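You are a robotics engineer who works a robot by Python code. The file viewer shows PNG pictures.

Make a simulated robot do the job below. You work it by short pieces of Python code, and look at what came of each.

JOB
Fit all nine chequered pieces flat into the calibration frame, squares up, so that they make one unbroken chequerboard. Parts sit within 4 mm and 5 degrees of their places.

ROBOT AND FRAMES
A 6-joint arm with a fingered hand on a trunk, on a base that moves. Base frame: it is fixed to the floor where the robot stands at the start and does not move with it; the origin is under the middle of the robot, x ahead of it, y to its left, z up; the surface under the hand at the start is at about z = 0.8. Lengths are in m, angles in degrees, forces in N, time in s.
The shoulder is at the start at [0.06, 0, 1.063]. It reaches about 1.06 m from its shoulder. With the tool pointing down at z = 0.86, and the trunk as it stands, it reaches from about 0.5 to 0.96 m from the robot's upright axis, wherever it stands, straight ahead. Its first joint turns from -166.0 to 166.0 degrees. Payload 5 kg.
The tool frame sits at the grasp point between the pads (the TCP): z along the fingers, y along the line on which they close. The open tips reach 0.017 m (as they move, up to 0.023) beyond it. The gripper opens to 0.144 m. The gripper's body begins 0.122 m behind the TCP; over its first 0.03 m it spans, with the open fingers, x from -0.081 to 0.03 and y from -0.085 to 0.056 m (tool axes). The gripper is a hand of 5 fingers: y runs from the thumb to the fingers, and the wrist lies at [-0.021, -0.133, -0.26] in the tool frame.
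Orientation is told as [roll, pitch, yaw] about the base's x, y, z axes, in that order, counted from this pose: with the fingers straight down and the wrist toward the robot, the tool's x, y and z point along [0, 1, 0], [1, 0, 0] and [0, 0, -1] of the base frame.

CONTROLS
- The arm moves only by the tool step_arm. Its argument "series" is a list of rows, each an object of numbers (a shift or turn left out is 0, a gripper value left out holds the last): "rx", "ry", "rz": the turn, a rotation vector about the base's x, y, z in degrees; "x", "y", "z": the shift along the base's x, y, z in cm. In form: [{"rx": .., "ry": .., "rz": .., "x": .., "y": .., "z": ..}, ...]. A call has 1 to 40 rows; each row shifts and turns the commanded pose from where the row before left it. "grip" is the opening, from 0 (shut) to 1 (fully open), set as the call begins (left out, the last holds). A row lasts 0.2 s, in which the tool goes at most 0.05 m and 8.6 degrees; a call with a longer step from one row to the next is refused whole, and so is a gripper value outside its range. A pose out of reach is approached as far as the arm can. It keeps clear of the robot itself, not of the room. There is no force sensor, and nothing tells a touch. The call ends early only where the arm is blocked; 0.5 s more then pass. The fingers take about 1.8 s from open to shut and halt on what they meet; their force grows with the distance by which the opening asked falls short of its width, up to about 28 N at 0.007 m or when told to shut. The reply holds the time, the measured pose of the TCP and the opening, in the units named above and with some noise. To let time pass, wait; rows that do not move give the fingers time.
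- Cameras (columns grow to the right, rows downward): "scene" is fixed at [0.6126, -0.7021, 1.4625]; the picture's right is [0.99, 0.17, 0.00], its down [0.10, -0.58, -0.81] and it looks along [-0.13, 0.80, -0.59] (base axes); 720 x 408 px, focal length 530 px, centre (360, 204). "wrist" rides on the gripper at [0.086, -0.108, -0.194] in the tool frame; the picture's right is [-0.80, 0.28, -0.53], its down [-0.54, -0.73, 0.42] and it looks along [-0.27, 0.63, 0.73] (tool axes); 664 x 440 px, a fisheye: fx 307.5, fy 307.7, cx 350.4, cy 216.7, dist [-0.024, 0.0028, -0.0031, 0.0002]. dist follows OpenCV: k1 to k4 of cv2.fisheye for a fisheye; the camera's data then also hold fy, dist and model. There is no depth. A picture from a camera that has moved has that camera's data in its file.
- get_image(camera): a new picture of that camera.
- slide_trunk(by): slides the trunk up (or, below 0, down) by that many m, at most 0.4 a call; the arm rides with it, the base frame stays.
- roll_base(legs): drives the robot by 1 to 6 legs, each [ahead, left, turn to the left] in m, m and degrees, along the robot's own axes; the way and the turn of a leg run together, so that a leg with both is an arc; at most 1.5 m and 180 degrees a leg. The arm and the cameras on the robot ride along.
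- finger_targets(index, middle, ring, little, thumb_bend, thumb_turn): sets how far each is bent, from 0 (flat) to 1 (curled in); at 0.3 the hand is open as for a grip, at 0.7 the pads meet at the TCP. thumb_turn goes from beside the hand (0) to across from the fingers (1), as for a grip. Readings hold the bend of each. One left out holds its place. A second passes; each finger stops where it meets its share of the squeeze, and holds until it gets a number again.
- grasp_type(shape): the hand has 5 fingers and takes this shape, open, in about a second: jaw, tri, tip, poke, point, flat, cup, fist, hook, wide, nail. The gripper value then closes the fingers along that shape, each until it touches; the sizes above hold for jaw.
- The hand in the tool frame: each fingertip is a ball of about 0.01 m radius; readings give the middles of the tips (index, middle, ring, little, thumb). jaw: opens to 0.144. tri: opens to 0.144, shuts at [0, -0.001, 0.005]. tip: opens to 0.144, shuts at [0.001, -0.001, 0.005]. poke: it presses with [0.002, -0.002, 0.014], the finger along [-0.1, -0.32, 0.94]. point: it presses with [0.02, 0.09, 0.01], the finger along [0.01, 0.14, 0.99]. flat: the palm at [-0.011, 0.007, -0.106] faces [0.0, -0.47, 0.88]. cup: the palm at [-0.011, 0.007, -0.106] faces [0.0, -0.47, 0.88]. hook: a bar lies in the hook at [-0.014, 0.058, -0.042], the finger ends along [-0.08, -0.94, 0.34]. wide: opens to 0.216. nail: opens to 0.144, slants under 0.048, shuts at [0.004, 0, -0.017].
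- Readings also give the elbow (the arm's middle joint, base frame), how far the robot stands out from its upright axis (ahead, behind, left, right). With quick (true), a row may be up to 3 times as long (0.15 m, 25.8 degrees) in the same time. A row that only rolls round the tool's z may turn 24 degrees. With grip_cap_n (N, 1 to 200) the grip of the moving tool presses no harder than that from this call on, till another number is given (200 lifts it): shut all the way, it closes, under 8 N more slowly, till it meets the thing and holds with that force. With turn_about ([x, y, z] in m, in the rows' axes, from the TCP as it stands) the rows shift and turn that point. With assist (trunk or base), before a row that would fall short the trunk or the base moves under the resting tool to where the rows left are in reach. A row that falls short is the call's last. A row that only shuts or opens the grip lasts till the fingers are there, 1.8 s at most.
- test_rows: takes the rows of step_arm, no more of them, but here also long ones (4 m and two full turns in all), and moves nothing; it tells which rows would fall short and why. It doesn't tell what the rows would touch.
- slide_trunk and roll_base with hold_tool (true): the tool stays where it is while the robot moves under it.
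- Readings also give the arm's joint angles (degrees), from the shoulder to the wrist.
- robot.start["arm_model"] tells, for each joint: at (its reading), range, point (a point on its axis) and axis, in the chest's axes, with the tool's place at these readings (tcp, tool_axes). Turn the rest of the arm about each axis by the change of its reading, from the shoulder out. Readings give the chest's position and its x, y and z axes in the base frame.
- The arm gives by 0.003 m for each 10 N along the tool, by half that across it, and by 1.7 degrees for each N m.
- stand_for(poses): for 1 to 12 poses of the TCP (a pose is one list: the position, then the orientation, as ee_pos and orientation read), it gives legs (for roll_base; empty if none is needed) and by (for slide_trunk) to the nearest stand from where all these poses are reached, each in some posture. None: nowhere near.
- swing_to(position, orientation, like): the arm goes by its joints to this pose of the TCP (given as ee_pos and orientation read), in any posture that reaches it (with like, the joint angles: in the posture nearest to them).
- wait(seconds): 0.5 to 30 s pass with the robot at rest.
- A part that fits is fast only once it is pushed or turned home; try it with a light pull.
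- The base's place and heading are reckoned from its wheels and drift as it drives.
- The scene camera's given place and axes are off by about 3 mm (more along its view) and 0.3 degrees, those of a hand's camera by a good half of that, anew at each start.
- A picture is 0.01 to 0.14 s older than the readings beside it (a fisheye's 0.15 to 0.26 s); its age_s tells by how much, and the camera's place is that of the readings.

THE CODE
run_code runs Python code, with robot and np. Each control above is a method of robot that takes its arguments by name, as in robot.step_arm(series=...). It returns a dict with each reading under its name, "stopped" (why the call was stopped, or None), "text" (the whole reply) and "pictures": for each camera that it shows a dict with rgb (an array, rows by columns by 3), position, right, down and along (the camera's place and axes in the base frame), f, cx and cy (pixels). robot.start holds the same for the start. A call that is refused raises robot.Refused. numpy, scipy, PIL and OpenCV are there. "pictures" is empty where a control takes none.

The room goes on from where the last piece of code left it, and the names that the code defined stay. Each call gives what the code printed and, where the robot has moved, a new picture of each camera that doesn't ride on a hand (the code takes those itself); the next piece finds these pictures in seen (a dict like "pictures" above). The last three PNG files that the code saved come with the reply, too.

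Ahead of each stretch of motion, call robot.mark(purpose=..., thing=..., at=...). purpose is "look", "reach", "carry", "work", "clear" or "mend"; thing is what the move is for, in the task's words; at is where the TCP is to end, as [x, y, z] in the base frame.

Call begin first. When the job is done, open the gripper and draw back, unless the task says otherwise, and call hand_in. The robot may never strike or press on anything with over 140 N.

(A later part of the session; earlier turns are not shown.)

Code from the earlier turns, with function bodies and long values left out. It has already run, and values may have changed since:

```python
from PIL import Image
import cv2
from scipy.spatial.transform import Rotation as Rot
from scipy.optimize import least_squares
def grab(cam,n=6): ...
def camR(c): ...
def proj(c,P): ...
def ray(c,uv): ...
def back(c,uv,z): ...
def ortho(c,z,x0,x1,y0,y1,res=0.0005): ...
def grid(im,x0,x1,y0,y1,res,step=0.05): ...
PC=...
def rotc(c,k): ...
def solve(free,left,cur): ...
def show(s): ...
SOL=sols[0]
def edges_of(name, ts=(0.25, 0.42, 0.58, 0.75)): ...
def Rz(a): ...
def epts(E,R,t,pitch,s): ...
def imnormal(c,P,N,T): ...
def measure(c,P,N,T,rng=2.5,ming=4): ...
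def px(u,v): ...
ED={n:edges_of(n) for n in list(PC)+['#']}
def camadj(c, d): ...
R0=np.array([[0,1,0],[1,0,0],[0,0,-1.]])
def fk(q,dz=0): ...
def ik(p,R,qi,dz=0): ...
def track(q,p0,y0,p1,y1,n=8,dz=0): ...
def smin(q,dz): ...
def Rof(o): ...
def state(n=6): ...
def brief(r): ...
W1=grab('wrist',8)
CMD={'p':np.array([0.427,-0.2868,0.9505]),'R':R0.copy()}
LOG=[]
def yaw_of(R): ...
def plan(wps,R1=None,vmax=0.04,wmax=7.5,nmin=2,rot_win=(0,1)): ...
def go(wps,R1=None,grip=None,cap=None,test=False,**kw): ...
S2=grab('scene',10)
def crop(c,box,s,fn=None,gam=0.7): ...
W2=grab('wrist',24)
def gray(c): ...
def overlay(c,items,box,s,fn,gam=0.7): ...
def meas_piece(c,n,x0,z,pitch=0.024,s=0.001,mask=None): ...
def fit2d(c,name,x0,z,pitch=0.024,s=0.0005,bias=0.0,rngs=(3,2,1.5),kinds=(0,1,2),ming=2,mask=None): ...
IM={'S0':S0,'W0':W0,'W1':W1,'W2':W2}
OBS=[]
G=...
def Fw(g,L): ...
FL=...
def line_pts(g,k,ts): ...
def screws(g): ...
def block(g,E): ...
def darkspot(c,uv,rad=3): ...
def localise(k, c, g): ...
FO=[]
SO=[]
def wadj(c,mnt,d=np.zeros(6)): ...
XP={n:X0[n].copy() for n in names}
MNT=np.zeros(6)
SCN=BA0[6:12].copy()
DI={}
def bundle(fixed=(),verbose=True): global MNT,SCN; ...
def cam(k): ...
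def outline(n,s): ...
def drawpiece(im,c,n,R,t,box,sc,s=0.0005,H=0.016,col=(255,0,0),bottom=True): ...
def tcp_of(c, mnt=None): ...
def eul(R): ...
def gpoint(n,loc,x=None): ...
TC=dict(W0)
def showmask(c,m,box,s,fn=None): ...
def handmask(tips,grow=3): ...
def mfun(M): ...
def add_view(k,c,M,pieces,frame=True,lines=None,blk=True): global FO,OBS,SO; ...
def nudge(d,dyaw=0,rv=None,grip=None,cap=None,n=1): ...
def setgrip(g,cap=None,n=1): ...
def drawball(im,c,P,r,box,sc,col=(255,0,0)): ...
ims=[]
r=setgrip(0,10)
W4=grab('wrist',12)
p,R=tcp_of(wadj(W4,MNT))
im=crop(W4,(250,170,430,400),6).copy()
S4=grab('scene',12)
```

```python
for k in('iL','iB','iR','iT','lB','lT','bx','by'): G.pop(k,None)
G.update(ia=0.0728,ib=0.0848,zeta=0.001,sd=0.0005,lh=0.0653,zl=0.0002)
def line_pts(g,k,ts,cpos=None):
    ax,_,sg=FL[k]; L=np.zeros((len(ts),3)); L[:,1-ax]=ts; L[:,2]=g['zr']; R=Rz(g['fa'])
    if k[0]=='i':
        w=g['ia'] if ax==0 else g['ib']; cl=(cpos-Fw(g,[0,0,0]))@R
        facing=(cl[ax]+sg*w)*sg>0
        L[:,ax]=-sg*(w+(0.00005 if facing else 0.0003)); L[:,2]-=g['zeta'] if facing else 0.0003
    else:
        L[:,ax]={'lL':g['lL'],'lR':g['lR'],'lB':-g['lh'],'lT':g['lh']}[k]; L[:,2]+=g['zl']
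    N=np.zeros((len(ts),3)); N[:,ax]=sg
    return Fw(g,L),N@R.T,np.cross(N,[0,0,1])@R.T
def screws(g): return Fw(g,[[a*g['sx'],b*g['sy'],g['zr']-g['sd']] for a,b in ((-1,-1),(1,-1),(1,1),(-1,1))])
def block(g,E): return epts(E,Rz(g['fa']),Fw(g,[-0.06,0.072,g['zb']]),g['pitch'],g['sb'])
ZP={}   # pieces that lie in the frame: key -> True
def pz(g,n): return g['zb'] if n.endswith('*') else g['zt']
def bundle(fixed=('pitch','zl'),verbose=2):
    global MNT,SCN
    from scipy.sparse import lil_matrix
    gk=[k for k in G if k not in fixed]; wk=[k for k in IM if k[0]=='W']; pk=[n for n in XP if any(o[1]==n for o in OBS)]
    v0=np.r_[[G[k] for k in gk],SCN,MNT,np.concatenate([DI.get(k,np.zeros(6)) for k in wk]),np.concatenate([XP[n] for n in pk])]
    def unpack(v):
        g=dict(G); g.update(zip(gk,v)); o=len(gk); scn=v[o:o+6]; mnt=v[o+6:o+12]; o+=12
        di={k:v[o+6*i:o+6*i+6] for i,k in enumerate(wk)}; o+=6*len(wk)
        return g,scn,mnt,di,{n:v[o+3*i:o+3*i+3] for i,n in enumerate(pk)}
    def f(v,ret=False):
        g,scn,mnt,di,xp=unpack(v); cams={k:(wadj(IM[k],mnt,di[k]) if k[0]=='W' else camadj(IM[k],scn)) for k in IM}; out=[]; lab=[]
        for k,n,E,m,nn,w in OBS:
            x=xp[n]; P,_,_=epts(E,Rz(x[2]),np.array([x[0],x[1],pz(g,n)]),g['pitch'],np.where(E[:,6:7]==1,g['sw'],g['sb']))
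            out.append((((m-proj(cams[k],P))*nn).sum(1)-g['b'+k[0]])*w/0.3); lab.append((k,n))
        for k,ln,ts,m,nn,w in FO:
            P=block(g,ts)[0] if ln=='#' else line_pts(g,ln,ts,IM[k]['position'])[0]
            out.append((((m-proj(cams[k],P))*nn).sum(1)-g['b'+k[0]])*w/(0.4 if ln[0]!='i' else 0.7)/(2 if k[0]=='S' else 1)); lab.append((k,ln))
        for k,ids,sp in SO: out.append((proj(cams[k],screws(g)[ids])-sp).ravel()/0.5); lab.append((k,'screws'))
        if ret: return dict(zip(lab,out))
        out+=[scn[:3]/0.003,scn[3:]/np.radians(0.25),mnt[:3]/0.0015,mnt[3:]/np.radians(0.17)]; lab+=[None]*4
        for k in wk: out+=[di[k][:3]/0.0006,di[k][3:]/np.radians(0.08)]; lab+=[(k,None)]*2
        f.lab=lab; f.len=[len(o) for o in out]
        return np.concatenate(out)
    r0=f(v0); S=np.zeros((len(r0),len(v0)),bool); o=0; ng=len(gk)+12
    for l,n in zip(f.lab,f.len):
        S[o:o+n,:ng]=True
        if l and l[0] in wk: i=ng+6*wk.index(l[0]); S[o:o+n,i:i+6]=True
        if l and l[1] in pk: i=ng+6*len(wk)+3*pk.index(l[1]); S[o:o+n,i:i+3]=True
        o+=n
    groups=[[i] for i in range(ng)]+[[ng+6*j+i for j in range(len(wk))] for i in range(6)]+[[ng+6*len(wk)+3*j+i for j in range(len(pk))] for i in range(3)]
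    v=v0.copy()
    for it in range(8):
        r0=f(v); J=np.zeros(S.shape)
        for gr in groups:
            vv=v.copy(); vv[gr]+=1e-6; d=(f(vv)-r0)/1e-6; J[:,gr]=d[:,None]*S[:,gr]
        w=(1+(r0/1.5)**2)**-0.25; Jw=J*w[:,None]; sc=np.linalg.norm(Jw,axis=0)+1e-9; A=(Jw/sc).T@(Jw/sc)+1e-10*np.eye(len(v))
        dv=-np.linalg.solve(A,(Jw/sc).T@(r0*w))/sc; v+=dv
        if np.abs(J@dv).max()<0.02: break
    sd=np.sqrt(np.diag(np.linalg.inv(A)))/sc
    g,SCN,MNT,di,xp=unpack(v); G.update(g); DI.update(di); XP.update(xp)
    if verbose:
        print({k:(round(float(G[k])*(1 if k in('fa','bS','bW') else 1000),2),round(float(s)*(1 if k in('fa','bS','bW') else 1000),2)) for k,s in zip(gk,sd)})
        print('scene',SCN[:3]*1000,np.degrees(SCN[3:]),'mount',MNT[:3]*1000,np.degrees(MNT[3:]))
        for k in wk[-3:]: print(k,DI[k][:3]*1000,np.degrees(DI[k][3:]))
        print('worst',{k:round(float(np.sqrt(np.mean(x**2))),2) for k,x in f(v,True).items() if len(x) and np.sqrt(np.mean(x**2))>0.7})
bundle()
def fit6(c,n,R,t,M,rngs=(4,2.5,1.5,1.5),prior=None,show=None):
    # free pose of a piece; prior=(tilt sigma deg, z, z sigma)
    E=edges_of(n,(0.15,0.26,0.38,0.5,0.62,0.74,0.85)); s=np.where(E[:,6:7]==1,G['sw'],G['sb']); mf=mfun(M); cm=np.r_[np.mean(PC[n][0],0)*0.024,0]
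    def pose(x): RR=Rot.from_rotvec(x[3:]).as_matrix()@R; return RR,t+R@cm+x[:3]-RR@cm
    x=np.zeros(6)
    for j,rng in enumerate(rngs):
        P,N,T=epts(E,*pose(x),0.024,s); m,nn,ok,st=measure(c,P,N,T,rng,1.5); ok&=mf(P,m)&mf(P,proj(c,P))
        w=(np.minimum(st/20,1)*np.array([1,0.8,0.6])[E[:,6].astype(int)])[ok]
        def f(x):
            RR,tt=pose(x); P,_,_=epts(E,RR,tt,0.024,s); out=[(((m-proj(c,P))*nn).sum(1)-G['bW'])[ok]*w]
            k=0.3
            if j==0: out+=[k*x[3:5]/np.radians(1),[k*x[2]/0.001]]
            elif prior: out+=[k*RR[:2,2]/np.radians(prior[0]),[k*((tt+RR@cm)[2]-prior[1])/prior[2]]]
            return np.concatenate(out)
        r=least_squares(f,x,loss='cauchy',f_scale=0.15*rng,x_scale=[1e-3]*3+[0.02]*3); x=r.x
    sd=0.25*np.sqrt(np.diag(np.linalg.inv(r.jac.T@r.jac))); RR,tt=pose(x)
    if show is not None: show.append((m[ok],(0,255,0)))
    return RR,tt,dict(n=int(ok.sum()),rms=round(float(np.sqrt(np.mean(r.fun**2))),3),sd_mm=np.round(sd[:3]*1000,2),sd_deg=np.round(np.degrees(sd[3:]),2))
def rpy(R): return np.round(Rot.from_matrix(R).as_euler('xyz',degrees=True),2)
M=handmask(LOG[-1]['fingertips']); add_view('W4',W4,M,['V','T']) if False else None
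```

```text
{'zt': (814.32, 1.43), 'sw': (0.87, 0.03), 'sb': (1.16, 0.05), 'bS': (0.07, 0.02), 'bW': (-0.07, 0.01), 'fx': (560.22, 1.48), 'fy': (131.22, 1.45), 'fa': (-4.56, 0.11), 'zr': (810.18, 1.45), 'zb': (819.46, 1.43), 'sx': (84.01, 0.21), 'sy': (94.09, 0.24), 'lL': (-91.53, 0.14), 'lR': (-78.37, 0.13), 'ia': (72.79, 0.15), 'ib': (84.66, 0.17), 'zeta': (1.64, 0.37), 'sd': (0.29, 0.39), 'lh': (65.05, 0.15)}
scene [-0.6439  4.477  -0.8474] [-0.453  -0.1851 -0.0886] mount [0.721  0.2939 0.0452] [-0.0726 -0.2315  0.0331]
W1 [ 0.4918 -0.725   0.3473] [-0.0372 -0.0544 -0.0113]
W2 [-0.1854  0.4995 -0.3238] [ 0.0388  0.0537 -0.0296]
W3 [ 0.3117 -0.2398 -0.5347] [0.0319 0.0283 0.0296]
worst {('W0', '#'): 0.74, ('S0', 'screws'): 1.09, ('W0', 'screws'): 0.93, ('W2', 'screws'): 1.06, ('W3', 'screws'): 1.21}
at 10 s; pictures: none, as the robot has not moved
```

```python
def base(n): return n.rstrip('*0123456789') if n[0]!='L' else n[:2]
def meas_piece(c,n,x0,z,pitch=0.024,s=0.001,mask=None,rngs=(5,3,2,1.5)):
    b=base(n); x,rms,k=fit2d(c,b,x0,z,pitch,s,0,rngs,ming=2,mask=mask)
    E=ED[b]; P,N,T=epts(E,Rz(x[2]),np.array([x[0],x[1],z]),pitch,s); m,nn,ok,st=measure(c,P,N,T,1.5,2)
    res=((m-proj(c,P))*nn).sum(1); ok&=np.abs(res)<0.7
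    if mask is not None: ok&=mask(P,m)
    return x,(n,E[ok],m[ok],nn[ok],np.minimum(st[ok]/15,1)),np.std(res[ok]) if ok.any() else 0
def add_view(k,c,M,pieces,frame=True,lines=None,blk=True,rng=2.5):
    global OBS,FO,SO
    IM[k]=c; gray(c); DI.setdefault(k,np.zeros(6)); cc=cam(k); mf=mfun(M) if M is not None else (lambda P,m: np.ones(len(m),bool))
    OBS=[o for o in OBS if o[0]!=k]; FO=[o for o in FO if o[0]!=k]; SO=[o for o in SO if o[0]!=k]; its=[]
    for n in pieces:
        x,o,sd_=meas_piece(cc,n,XP[n],pz(G,n),mask=mf,rngs=(2.5,1.5,1.5) if n.endswith('*') else (5,3,2,1.5))
        if len(o[1])>12: OBS.append((k,)+o); its.append((o[2],(255,0,0)))
        print(k,n,'d mm',np.round((x-XP[n])*[1000,1000,1],2),len(o[1]),round(sd_,2))
    if frame:
        for ln in (lines or FL):
            P,N,T=line_pts(G,ln,FL[ln][1],cc['position']); m,nn,ok,st=measure(cc,P,N,T,rng,1.0); ok&=mf(P,m)
            if ok.sum()>1: FO.append((k,ln,FL[ln][1][ok],m[ok],nn[ok],np.minimum(st[ok]/12,1))); its+=[(m[ok],(255,0,0))]
        if blk:
            E=ED['#']; P,N,T=block(G,E); m,nn,ok,st=measure(cc,P,N,T,rng,1.0); ok&=mf(P,m)
            if ok.sum()>3: FO.append((k,'#',E[ok],m[ok],nn[ok],np.minimum(st[ok]/12,1))); its+=[(m[ok],(255,255,0))]
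        uv=proj(cc,screws(G)); ids=[i for i in range(4) if mf(None,uv[i:i+1])[0] and 6<uv[i,0]<658 and 6<uv[i,1]<434]
        if ids:
            sp=np.array([darkspot(cc,uv[i],rng)[0] for i in ids]); SO.append((k,ids,sp)); its+=[(sp,(0,255,0))]
    return its
its=add_view('W4',W4,M,['V','T']); bundle(); c=cam('W4'); p,R=tcp_of(c); print(p,eul(R))
RR,tt,info=fit6(c,'U',Rz(XP['U'][2]),np.r_[XP['U'][:2],G['zt']],M,show=its); print(rpy(RR),tt,info,XP['U'],G['zt'])
HOLD=(R.T@RR,R.T@(tt-p)); print('in tool',HOLD[1],[ (np.array(LOG[-1]['fingertips'][i])-HOLD[1])@HOLD[0] for i in (0,4)])
overlay(W4,its,(250,170,430,400),6,'a.png');
```

```text
W4 V d mm [-0.69  0.16  0.25] 64 0.17
W4 T d mm [-1.39  0.37 -0.03] 52 0.1
{'zt': (814.14, 1.42), 'sw': (0.87, 0.03), 'sb': (1.15, 0.05), 'bS': (0.07, 0.02), 'bW': (-0.07, 0.01), 'fx': (560.37, 1.45), 'fy': (131.24, 1.42), 'fa': (-4.55, 0.1), 'zr': (810.02, 1.43), 'zb': (819.27, 1.41), 'sx': (84.17, 0.17), 'sy': (94.19, 0.2), 'lL': (-91.56, 0.11), 'lR': (-78.42, 0.11), 'ia': (72.82, 0.12), 'ib': (84.67, 0.14), 'zeta': (1.66, 0.31), 'sd': (0.46, 0.32), 'lh': (65.06, 0.13)}
scene [-0.5807  4.2538 -0.832 ] [-0.4538 -0.1832 -0.0968] mount [0.7248 0.321  0.039 ] [-0.0748 -0.2215  0.0523]
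W2 [-0.071   0.5278 -0.4513] [ 0.035   0.0607 -0.0178]
W3 [ 0.4319 -0.225  -0.6766] [0.0305 0.0356 0.0423]
W4 [-0.2691 -0.0233  0.2947] [ 0.0153 -0.03   -0.0477]
worst {('W0', '#'): 0.74, ('S0', 'screws'): 1.2, ('W0', 'screws'): 0.98, ('W2', 'screws'): 1.02, ('W3', 'screws'): 1.16, ('W4', 'screws'): 1.01}
[ 0.5272 -0.0367  0.8197] [ 0.0012  0.1165 -6.7433]
[ 1.55  0.46 -6.46] [ 0.5005 -0.0476  0.8169] {'n': 65, 'rms': 0.083, 'sd_mm': array([0.45, 0.44, 0.9 ]), 'sd_deg': array([0.61, 0.47, 0.27])} [ 0.5011 -0.0483 -6.7289] 0.8141367617097975
in tool [-0.014  -0.0253  0.0029] [array([ 0.0661,  0.0141, -0.0037]), array([-0.0212,  0.0141, -0.0016])]
at 10 s; pictures: a.png
```

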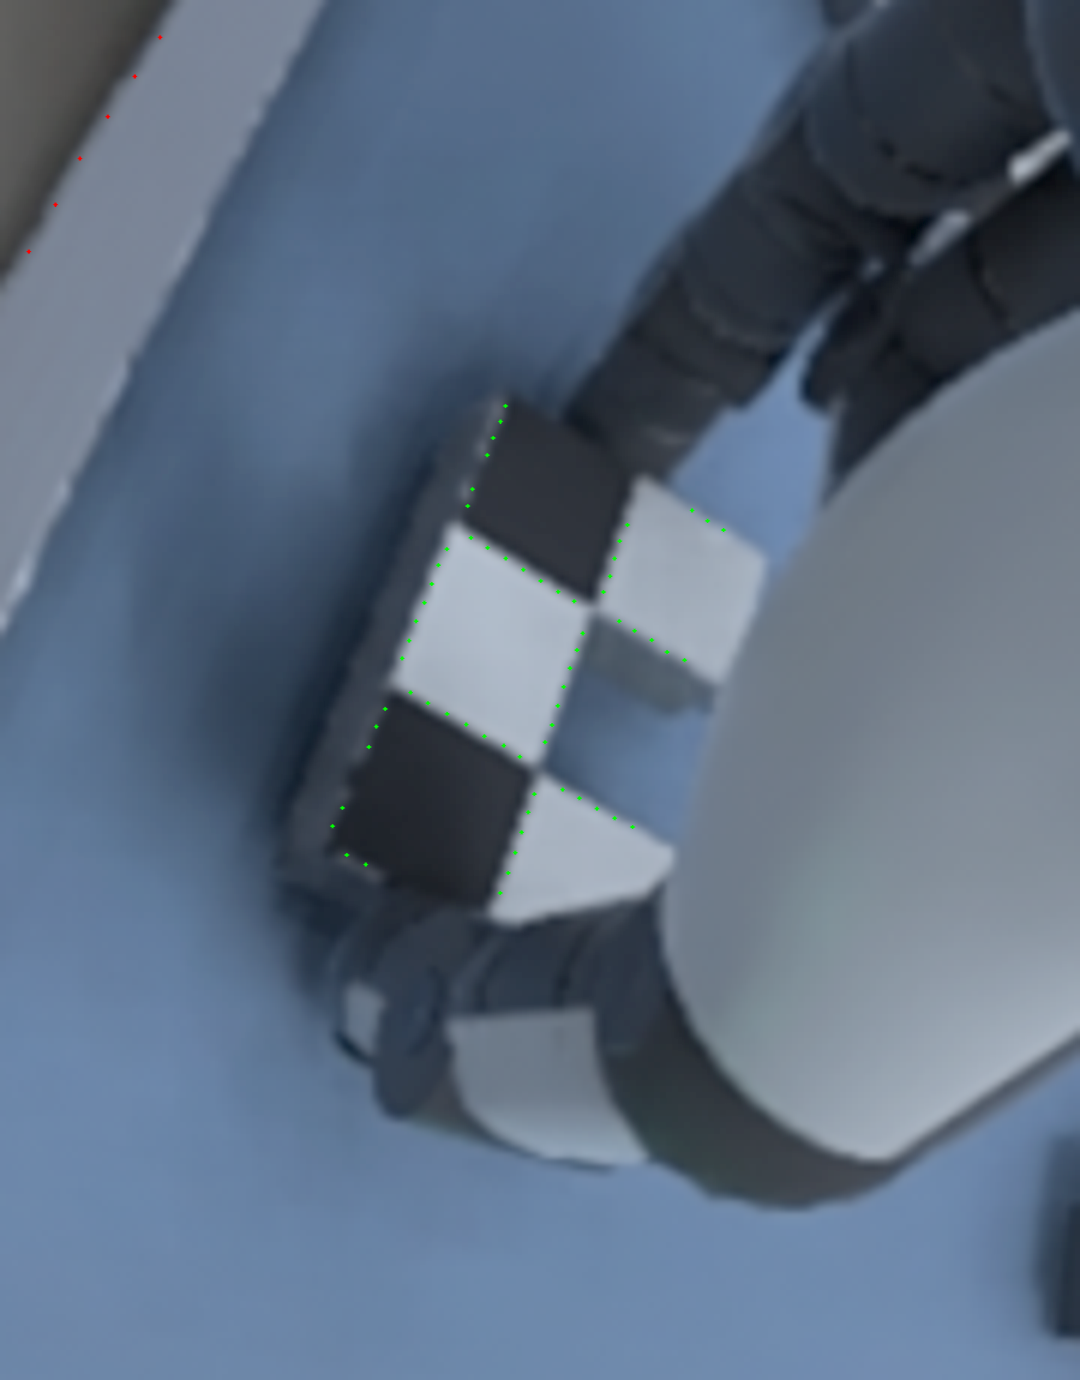

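```python
for k,r in (('W2',LOG[0]),('W3',LOG[1])):
    RR,tt,info=fit6(cam(k),'U',Rz(XP['U'][2]),np.r_[XP['U'][:2],G['zt']],handmask(r['fingertips'])); print(k,rpy(RR),tt,info)
for k in ('W2','W3','W4'):
    c=cam(k); ids,sp=[(o[1],o[2]) for o in SO if o[0]==k][0]
    print(k,ids,((back(c,sp,G['zr']-G['sd'])-Fw(G,[0,0,0]))@Rz(G['fa']))[:,:2].ravel()*1000)
```

```text
W2 [ 0.66  0.2  -6.72] [ 0.5011 -0.0483  0.8141] {'n': 98, 'rms': 0.12, 'sd_mm': array([0.39, 0.44, 1.03]), 'sd_deg': array([0.5 , 0.48, 0.18])}
W3 [ 0.48  0.3  -6.65] [ 0.501  -0.0481  0.8146] {'n': 79, 'rms': 0.114, 'sd_mm': array([0.43, 0.43, 0.89]), 'sd_deg': array([0.54, 0.5 , 0.24])}
W2 [0, 1, 2, 3] [-84.5632 -94.0139  83.1306 -93.9729  83.3486  94.9784 -84.5049  94.7179]
W3 [0, 1, 2] [-84.5806 -93.9695  83.4073 -93.9099  83.4191  95.1323]
W4 [0, 1, 2, 3] [-84.6558 -94.0929  83.7339 -93.8092  83.7037  95.1886 -84.5485  94.7353]
at 10 s; pictures: none, as the robot has not moved
```

```python
def target(n,off=(0,0),dz=0):
    k,ox,oy=SOL[n][:3]
    return Rz(G['fa']+90*k),Fw(G,[(ox-2.5)*0.024+off[0],(oy-3)*0.024+off[1],G['zb']+dz])
def tool_for(n,H,off=(0,0),dz=0,tilt=False,near=None):
    Rp,tp=target(n,off,dz); cm=np.r_[np.mean(PC[n][0],0)*0.024,0]; Rt=Rp@H[0].T
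    if not tilt: Rt=Rz(yaw_of(Rt))@R0
    return tp+Rp@cm-Rt@(H[1]+H[0]@cm),Rt
OFF=np.array([0.0003,0.002,0.0])
pt,Rt=tool_for('U',HOLD,dz=0.013); print(pt,eul(Rt))
robot.mark(purpose='carry',thing='U-shaped chequered piece',at=(pt-[0,0,0.013]).tolist())
a=CMD['p']; b=pt-OFF
go([a+[0,0,0.035],np.r_[b[:2],b[2]+0.015],b],Rt,vmax=0.03)
def look(k,n,H,pieces,blk=True,lines=None,box=(200,130,440,400),sc=5,prior=None,dob=True):
    W=grab('wrist',12); M=handmask(LOG[-1]['fingertips']); IM[k]=W; DI[k]=np.zeros(6); Mh=M.astype(np.uint8)
    if n:
        # mask the held piece for the frame's features
        ct=wadj(TC,MNT)
        for cc_ in PC[n][0]:
            L=np.array([[cc_[0]*0.024+i*0.0135,cc_[1]*0.024+j*0.0135,z] for i in(-1,1) for j in(-1,1) for z in(0.001,-0.017)])
            cv2.fillConvexPoly(Mh,cv2.convexHull(proj(ct,L@H[0].T+H[1]).astype(np.int32)),1)
        Mh=cv2.dilate(Mh,np.ones((3,3),np.uint8))
    add_view(k,W,Mh>0,pieces,blk=blk,lines=lines,rng=3); bundle(verbose=0)
    its=add_view(k,W,Mh>0,pieces,blk=blk,lines=lines,rng=1.5); bundle(verbose=2 if dob else 0)
    c=cam(k); p,R=tcp_of(c); print('tool',p,eul(R),'minus cmd',np.round((p-CMD['p'])*1000,1),np.round(eul(R)-eul(CMD['R']),2))
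    out=dict(p=p,R=R,c=c,M=M)
    if n:
        RR,tt,info=fit6(c,n,R@H[0],p+R@H[1],M,show=its,prior=prior); out['H']=(R.T@RR,R.T@(tt-p)); out['RR']=RR; out['tt']=tt
        report(n,RR,tt); print(info,'slip mm',np.round((out['H'][1]-H[1])*1000,2),np.round(np.degrees(Rot.from_matrix(out['H'][0]@H[0].T).as_rotvec()),2))
    overlay(W,its,box,sc,'a.png'); overlay(W,its,(0,0,664,440),2,'b.png')
    return out
def report(n,RR,tt):
    Rp,tp=target(n); cm=np.r_[np.mean(PC[n][0],0)*0.024,0]; F=Rz(G['fa'])
    e=((tt+RR@cm)-(tp+Rp@cm))@F; w=np.degrees(Rot.from_matrix(RR@Rp.T).as_rotvec())@F
    print(n,'error in frame axes mm',np.round(e*1000,2),'deg',np.round(w,2)); return e,w
o=look('W5','U',HOLD,['V'])
```

```text
[0.5786 0.1918 0.8349] [ 0.      0.     -4.8295]
t 13.3 stop None pos [0.5802, 0.1911, 0.8354] ori [0.0, -0.1, -5.0] w 0.0642 tips [0.0006, 0.0407, 0.0066] [0.0001, -0.0466, 0.0039] q [-25.3, 3.8, 0.0, 120.6, -48.3, 32.7, 53.1] chest [0.0024, -0.0001, 0.9462]
   cmd [0.5783 0.1898 0.8349] yaw -4.83 meas-cmd mm [1.9 1.3 0.5] rows 12
W5 V d mm [0. 0. 0.] 0 0
W5 V d mm [0. 0. 0.] 0 0
{'zt': (814.37, 1.41), 'sw': (0.87, 0.03), 'sb': (1.17, 0.05), 'bS': (0.07, 0.02), 'bW': (-0.07, 0.01), 'fx': (560.53, 1.4), 'fy': (131.29, 1.4), 'fa': (-4.58, 0.08), 'zr': (810.18, 1.42), 'zb': (819.49, 1.41), 'sx': (84.15, 0.16), 'sy': (94.16, 0.17), 'lL': (-91.53, 0.1), 'lR': (-78.36, 0.1), 'ia': (72.84, 0.11), 'ib': (84.71, 0.13), 'zeta': (1.54, 0.27), 'sd': (0.42, 0.29), 'lh': (65.1, 0.11)}
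scene [-1.0856  4.3266 -0.92  ] [-0.4418 -0.1995 -0.1324] mount [0.7445 0.2095 0.0795] [-0.0637 -0.2552  0.091 ]
W3 [ 0.4766 -0.3046 -0.4683] [0.0102 0.0458 0.0382]
W4 [-0.2503 -0.1345  0.4325] [ 0.0085 -0.0289 -0.0546]
W5 [-0.0724  0.2916 -0.5369] [ 0.283  -0.0216  0.0327]
worst {('W0', '#'): 0.76, ('W5', 'iB'): 0.99, ('S0', 'screws'): 1.18, ('W0', 'screws'): 0.97, ('W2', 'screws'): 1.0, ('W3', 'screws'): 1.11, ('W4', 'screws'): 1.01, ('W5', 'screws'): 1.16}
tool [0.5792 0.192  0.8355] [ 0.2058 -0.1223 -4.8827] minus cmd [0.8 2.1 0.6] [ 0.21 -0.12 -0.05]
U error in frame axes mm [ 0.49  0.3  13.27] deg [1.76 0.18 0.01]
{'n': 68, 'rms': 0.08, 'sd_mm': array([0.47, 0.42, 0.9 ]), 'sd_deg': array([0.59, 0.45, 0.26])} slip mm [0.16 0.13 0.13] [-0.04  0.01 -0.02]
at 13 s; pictures: scene, a.png, b.png
```

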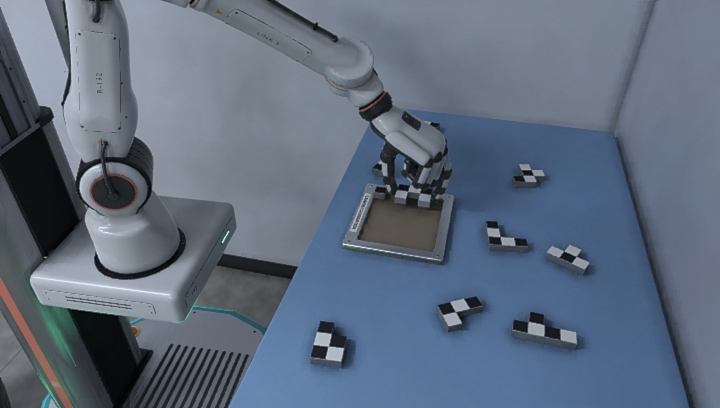

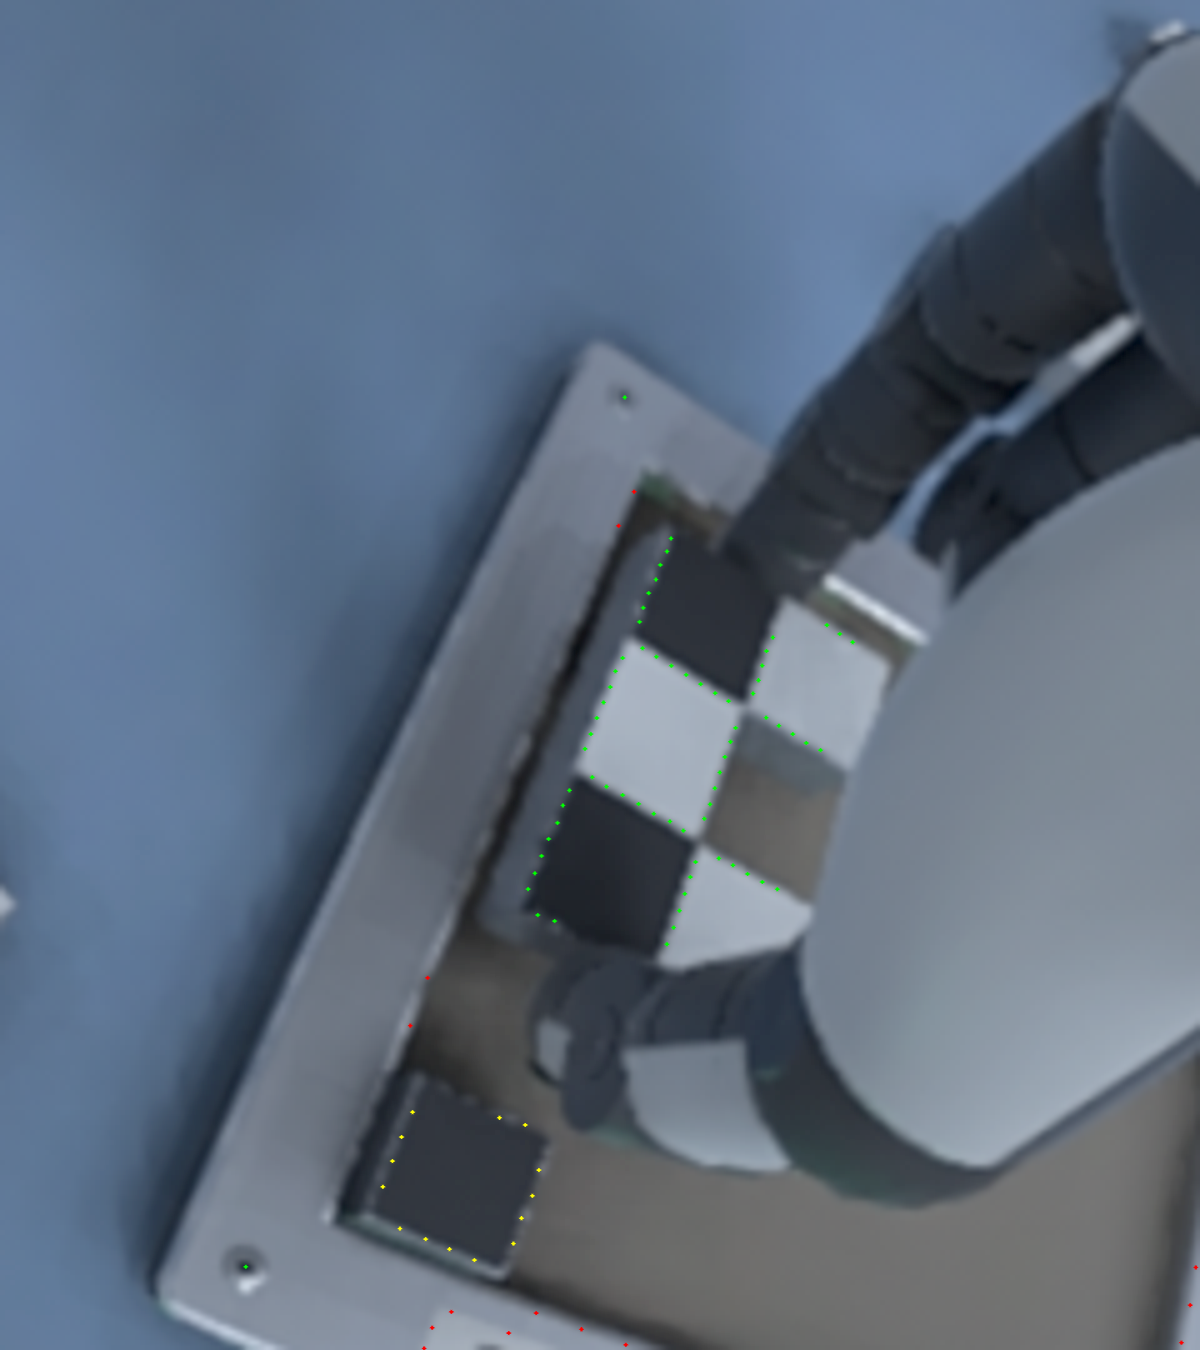

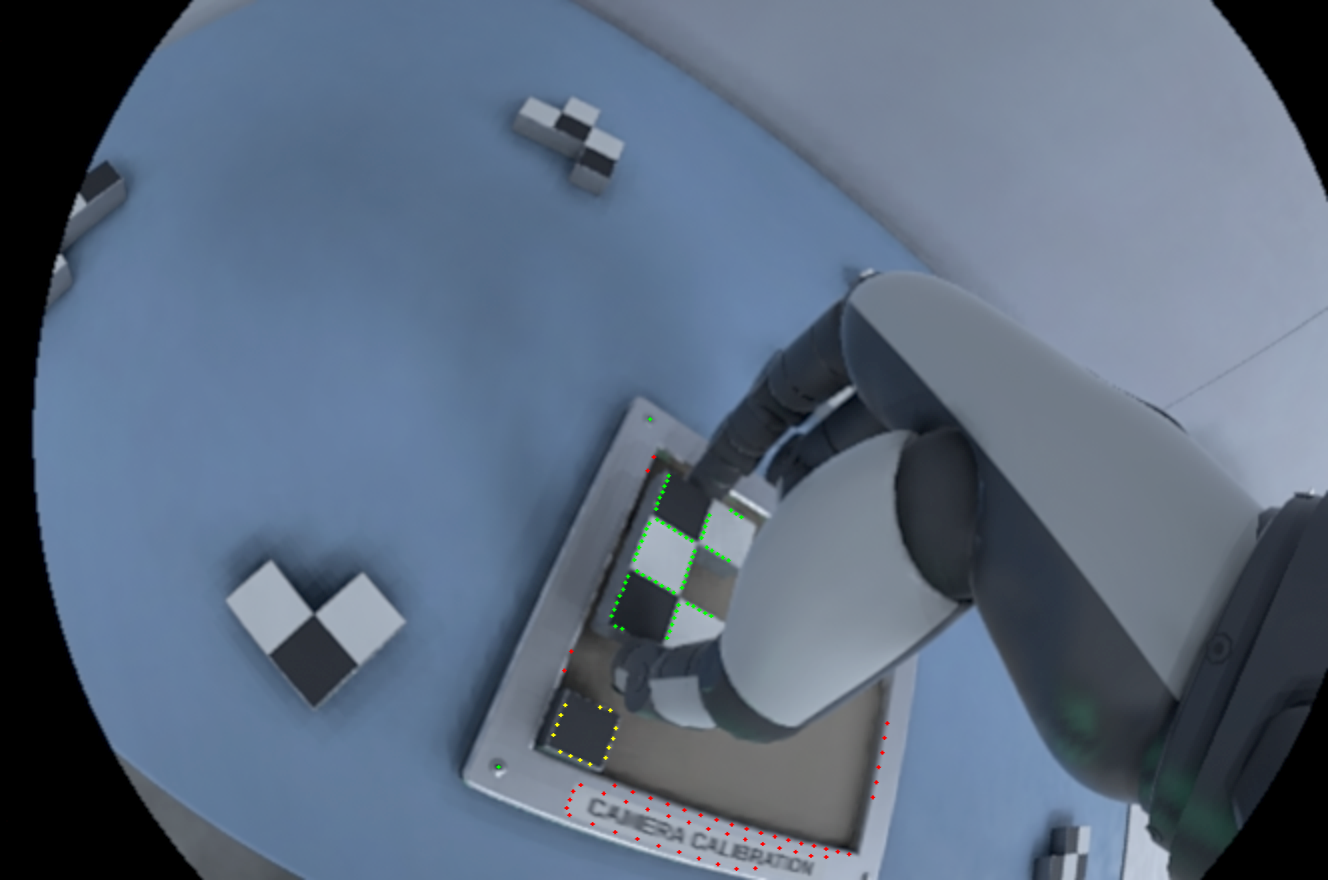

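```python
def look(k,n,H,pieces,blk=True,lines=None,box=(200,130,440,400),sc=5,prior=None,dob=True,W=None,tips=None):
    W=grab('wrist',12) if W is None else W; M=handmask(tips or LOG[-1]['fingertips']); IM[k]=W; DI[k]=np.zeros(6); Mh=M.astype(np.uint8)
    if n:
        ct=wadj(TC,MNT)
        for cc_ in PC[n][0]:
            L=np.array([[cc_[0]*0.024+i*0.0125,cc_[1]*0.024+j*0.0125,z] for i in(-1,1) for j in(-1,1) for z in(0.001,-0.016)])
            cv2.fillConvexPoly(Mh,cv2.convexHull(proj(ct,L@H[0].T+H[1]).astype(np.int32)),1)
        Mh=cv2.dilate(Mh,np.ones((3,3),np.uint8))
    import io,contextlib
    with contextlib.redirect_stdout(io.StringIO()):
        add_view(k,W,Mh>0,pieces,blk=blk,lines=lines,rng=3); bundle(verbose=0)
    its=add_view(k,W,Mh>0,pieces,blk=blk,lines=lines,rng=1.5); bundle(verbose=2 if dob else 0)
    c=cam(k); p,R=tcp_of(c); print('tool',p,eul(R),'minus cmd',np.round((p-CMD['p'])*1000,1),np.round(eul(R)-eul(CMD['R']),2),'DI',np.round(DI[k][:3]*1000,1),np.round(np.degrees(DI[k][3:]),2))
    out=dict(p=p,R=R,c=c,M=M,W=W)
    if n:
        RR,tt,info=fit6(c,n,R@H[0],p+R@H[1],M,show=its,prior=prior); out['H']=(R.T@RR,R.T@(tt-p)); out['RR']=RR; out['tt']=tt
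        out['e'],out['w']=report(n,RR,tt); print(info,'slip mm',np.round((out['H'][1]-H[1])*1000,2),np.round(np.degrees(Rot.from_matrix(out['H'][0]@H[0].T).as_rotvec()),2))
    overlay(W,its,box,sc,'a.png'); overlay(W,its,(0,0,664,440),2,'b.png')
    return out
o=look('W5','U',HOLD,['L3','F'],W=IM['W5'])
```

```text
W5 L3 d mm [0.05 0.03 0.02] 40 0.15
W5 F d mm [ 0.05  0.04 -0.06] 62 0.15
{'zt': (814.38, 1.41), 'sw': (0.87, 0.03), 'sb': (1.17, 0.04), 'bS': (0.07, 0.02), 'bW': (-0.07, 0.01), 'fx': (560.41, 1.39), 'fy': (131.51, 1.39), 'fa': (-4.58, 0.08), 'zr': (810.38, 1.41), 'zb': (819.7, 1.4), 'sx': (84.12, 0.15), 'sy': (94.15, 0.16), 'lL': (-91.51, 0.1), 'lR': (-78.35, 0.1), 'ia': (72.83, 0.11), 'ib': (84.7, 0.12), 'zeta': (1.51, 0.26), 'sd': (0.42, 0.29), 'lh': (65.1, 0.1)}
scene [-1.4122  4.0719 -1.2498] [-0.4056 -0.2113 -0.1486] mount [ 0.7679  0.2144 -0.0107] [-0.059  -0.2797  0.1013]
W3 [ 0.4729 -0.2116 -0.4207] [0.014  0.0473 0.046 ]
W4 [-0.2527 -0.0413  0.4919] [ 0.011  -0.0263 -0.0463]
W5 [-0.0685  0.152  -0.7634] [ 0.3075 -0.0225  0.0112]
worst {('W0', '#'): 0.77, ('W5', 'iB'): 0.78, ('W5', 'iR'): 0.78, ('S0', 'screws'): 1.09, ('W0', 'screws'): 0.96, ('W2', 'screws'): 1.02, ('W3', 'screws'): 1.14, ('W4', 'screws'): 1.04, ('W5', 'screws'): 1.25}
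tool [0.5791 0.1919 0.8352] [ 0.2303 -0.1211 -4.9042] minus cmd [0.8 2.  0.3] [ 0.23 -0.12 -0.07] DI [-0.1  0.2 -0.8] [ 0.31 -0.02  0.01]
U error in frame axes mm [ 0.53  0.1  12.84] deg [ 1.79  0.2  -0.02]
{'n': 68, 'rms': 0.08, 'sd_mm': array([0.46, 0.42, 0.9 ]), 'sd_deg': array([0.59, 0.45, 0.26])} slip mm [0.26 0.06 0.09] [-0.02  0.02 -0.02]
at 13 s; pictures: a.png, b.png
```

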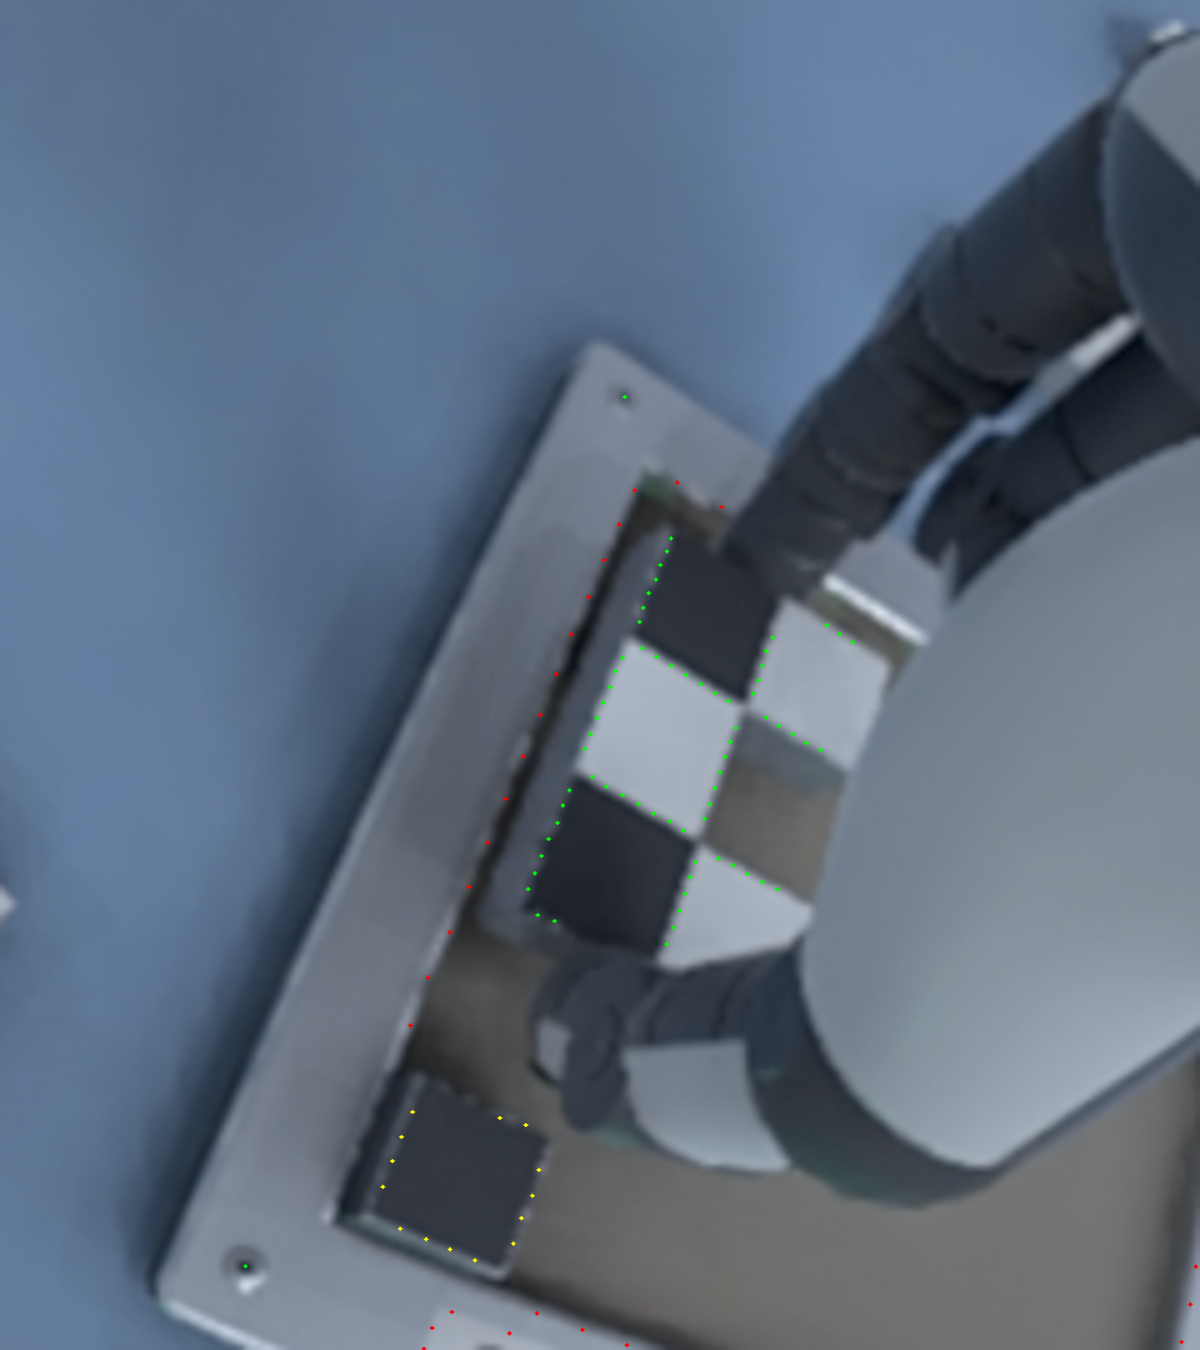

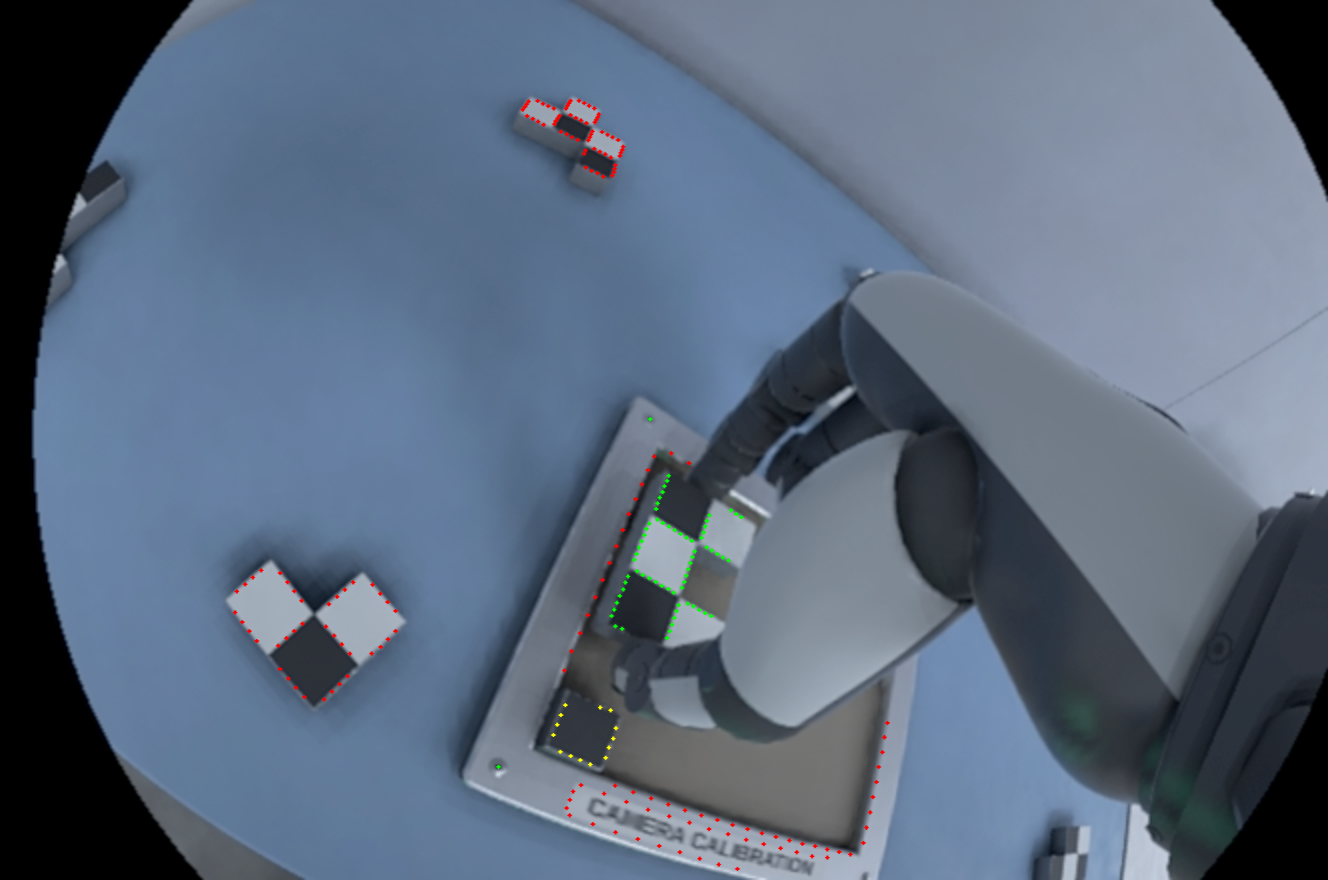

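```python
def settle(n,o,dz,off=(0,0),tiltgain=0.75,vmax=0.006,first=0.5,**kw):
    # move the held piece from its seen pose to its place (+dz), sideways first
    F=Rz(G['fa']); cm=np.r_[np.mean(PC[n][0],0)*0.024,0]; c0=o['tt']+o['RR']@cm; Rp,tp=target(n,off,dz); c1=tp+Rp@cm
    w=-o['w']*[tiltgain,tiltgain,1]; dR=Rot.from_rotvec(np.radians(F@w)).as_matrix()
    d=(c1+dR@(o['p']-c0))-o['p']; print('move mm',np.round(d*1000,2),'turn',np.round(w,2))
    wps=[CMD['p']+d] if abs(d[2])<0.004 else [CMD['p']+np.r_[d[:2],d[2]*0.3],CMD['p']+d]
    return go(wps,dR@CMD['R'],vmax=vmax,rot_win=(0,first if abs(d[2])>=0.004 else 1),nmin=1,**kw)
HOLD=o['H']
settle('U',o,0.001)
o=look('W6','U',HOLD,['L3','F'],dob=False)
```

```text
move mm [ -0.54   0.01 -11.82] turn [-1.34 -0.15  0.02]
t 14.2 stop None pos [0.5786, 0.1918, 0.8248] ori [-1.5, 0.0, -5.0] w 0.0642 tips [0.0006, 0.0407, 0.0066] [0.0001, -0.0466, 0.0039] q [-26.1, 5.3, 0.0, 120.6, -51.6, 33.3, 55.9] chest [0.0024, -0.0, 0.9462]
   cmd [0.5778 0.1898 0.8231] yaw -4.81 meas-cmd mm [0.8 2.  1.7] rows 2
W6 L3 d mm [ 0.05  0.02 -0.02] 40 0.11
W6 F d mm [ 0.01  0.09 -0.16] 63 0.15
tool [0.5784 0.1922 0.8246] [-1.3129  0.0328 -4.9567] minus cmd [0.6 2.4 1.5] [ 0.03  0.19 -0.15] DI [-0.2 -0.6 -0.2] [0.05 0.02 0.03]
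U error in frame axes mm [-0.4   0.27  2.24] deg [ 0.27  0.44 -0.1 ]
{'n': 63, 'rms': 0.078, 'sd_mm': array([0.45, 0.43, 0.87]), 'sd_deg': array([0.59, 0.44, 0.27])} slip mm [ 0.25 -0.09 -0.09] [0.08 0.02 0.04]
at 14 s; pictures: scene, a.png, b.png
```

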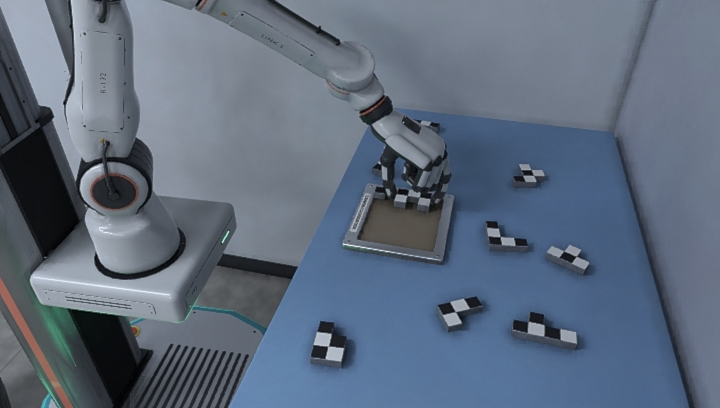

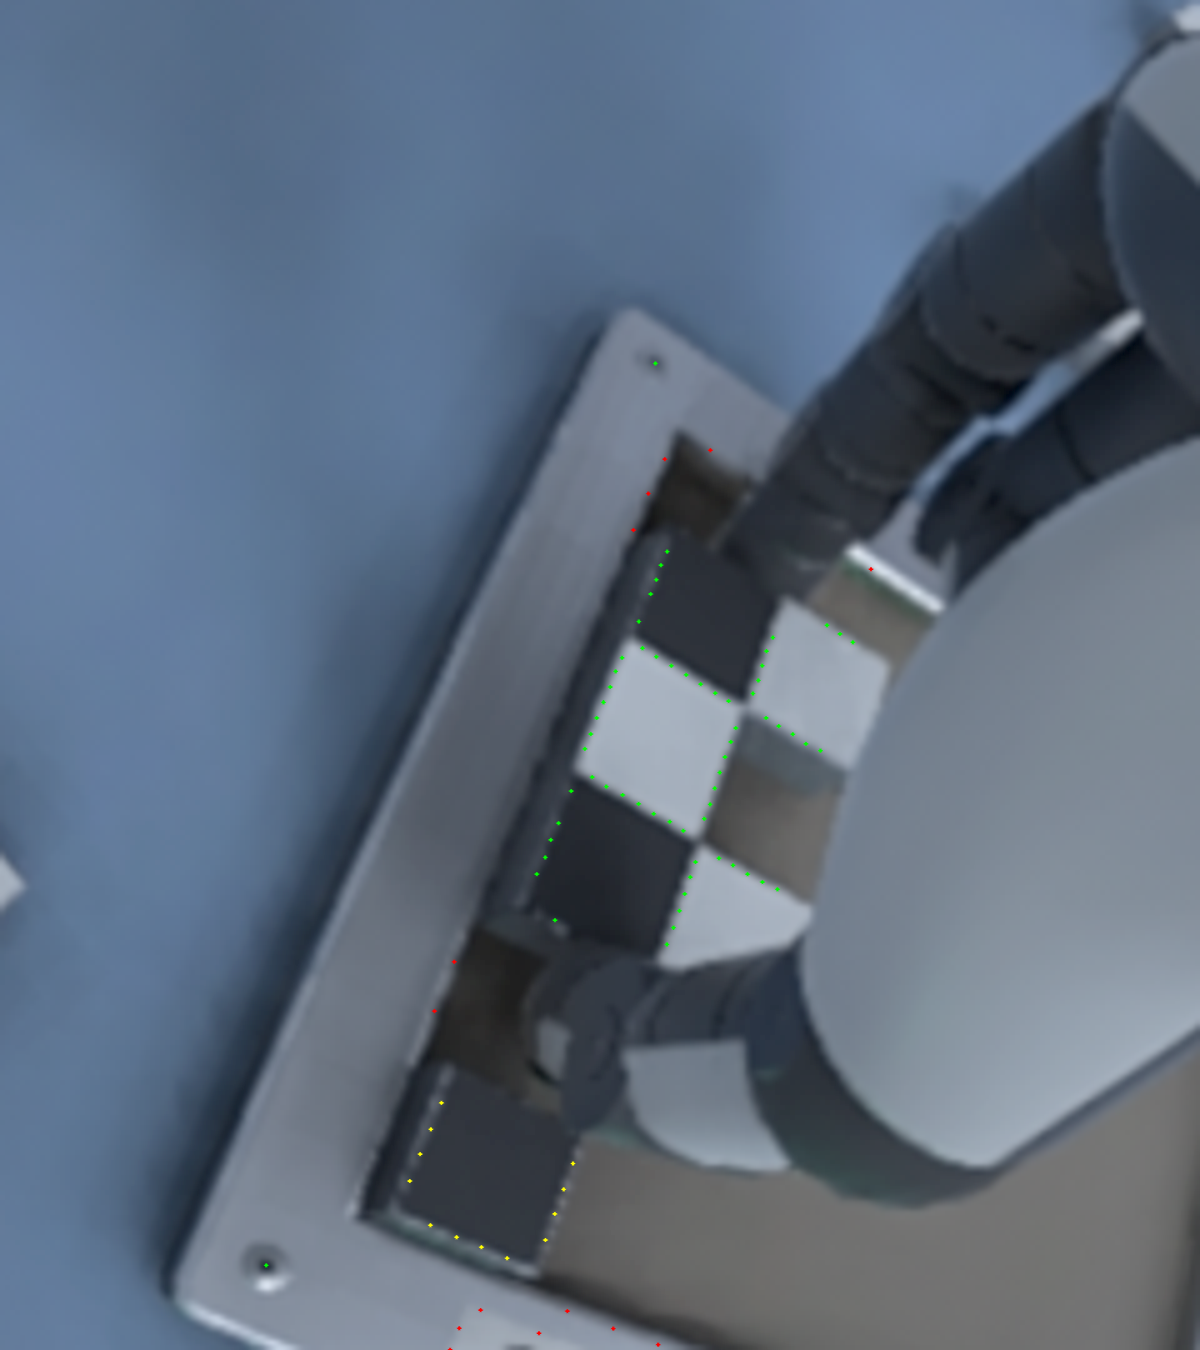

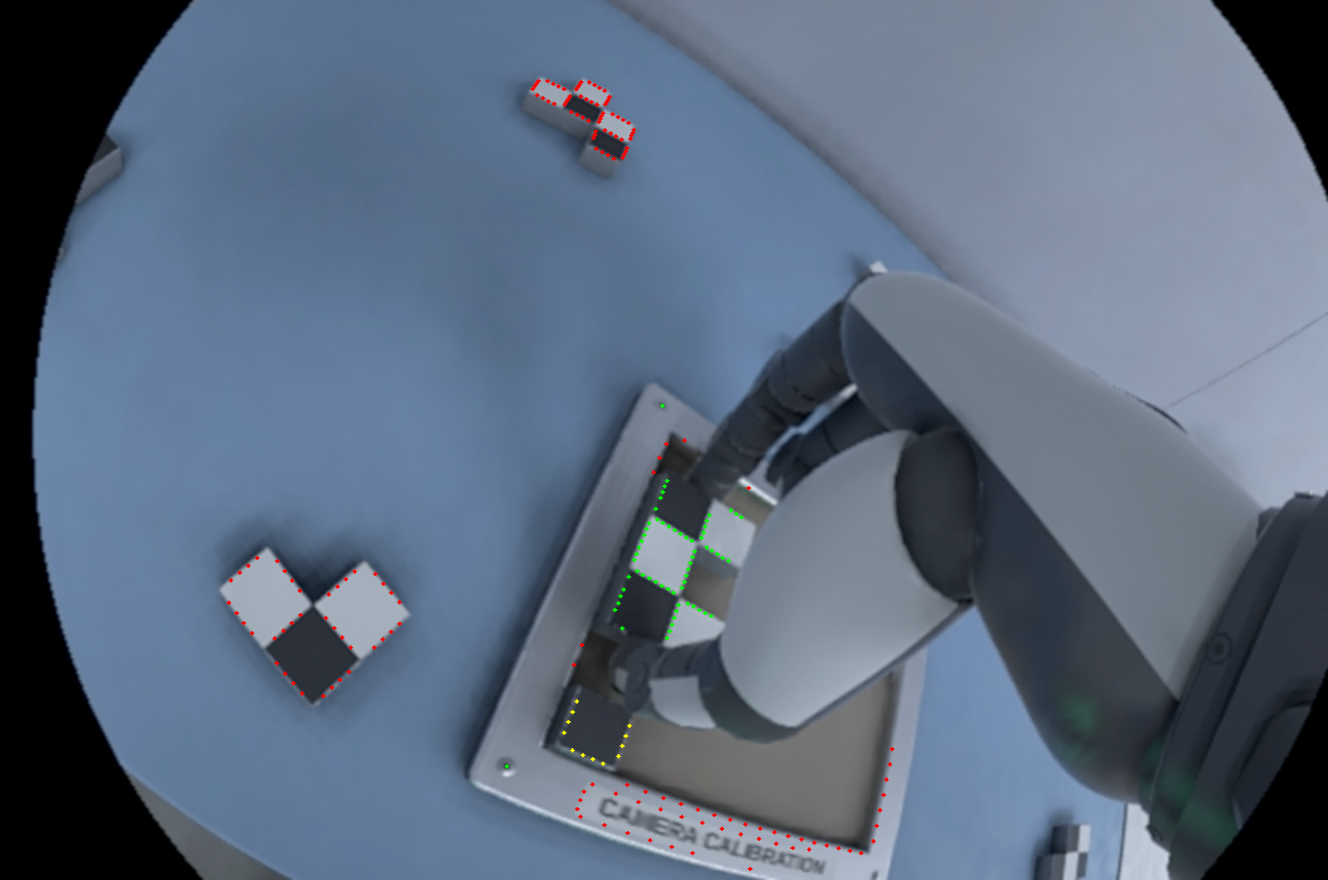

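```python
robot.mark(purpose='clear',thing='U-shaped chequered piece',at=(o['p']+[0,0,0.04]).tolist())
rows=[dict(z=0.08),dict(z=0.0),dict(z=0.0)]
r=robot.step_arm(series=rows,grip=0.535); CMD['p']=CMD['p']+[0,0,0.0008]; LOG.append(r); brief(r)
o=look('W7','U',HOLD,['L3','F'],dob=False)
```

```text
t 16.1 stop None pos [0.5771, 0.191, 0.8262] ori [-1.5, 0.0, -5.0] w 0.0769 tips [-0.0002, 0.0481, 0.0057] [0.0001, -0.0498, 0.0033] q [-26.0, 5.2, 0.0, 120.7, -51.5, 33.2, 55.8] chest [0.0024, -0.0001, 0.9462]
W7 L3 d mm [0.04 0.03 0.  ] 40 0.11
W7 F d mm [ 0.01  0.08 -0.12] 63 0.17
tool [0.5786 0.1922 0.825 ] [-1.357  -0.0763 -4.9532] minus cmd [0.8 2.3 1.1] [-0.01  0.08 -0.14] DI [-0.  -0.6 -1.1] [ 0.08 -0.03  0.  ]
U error in frame axes mm [-0.47  0.69 -0.25] deg [ 0.47  0.51 -0.63]
{'n': 74, 'rms': 0.101, 'sd_mm': array([0.45, 0.43, 0.9 ]), 'sd_deg': array([0.53, 0.44, 0.22])} slip mm [ 1.32 -0.5   2.7 ] [0.28 0.26 0.57]
at 16 s; pictures: scene, a.png, b.png
```

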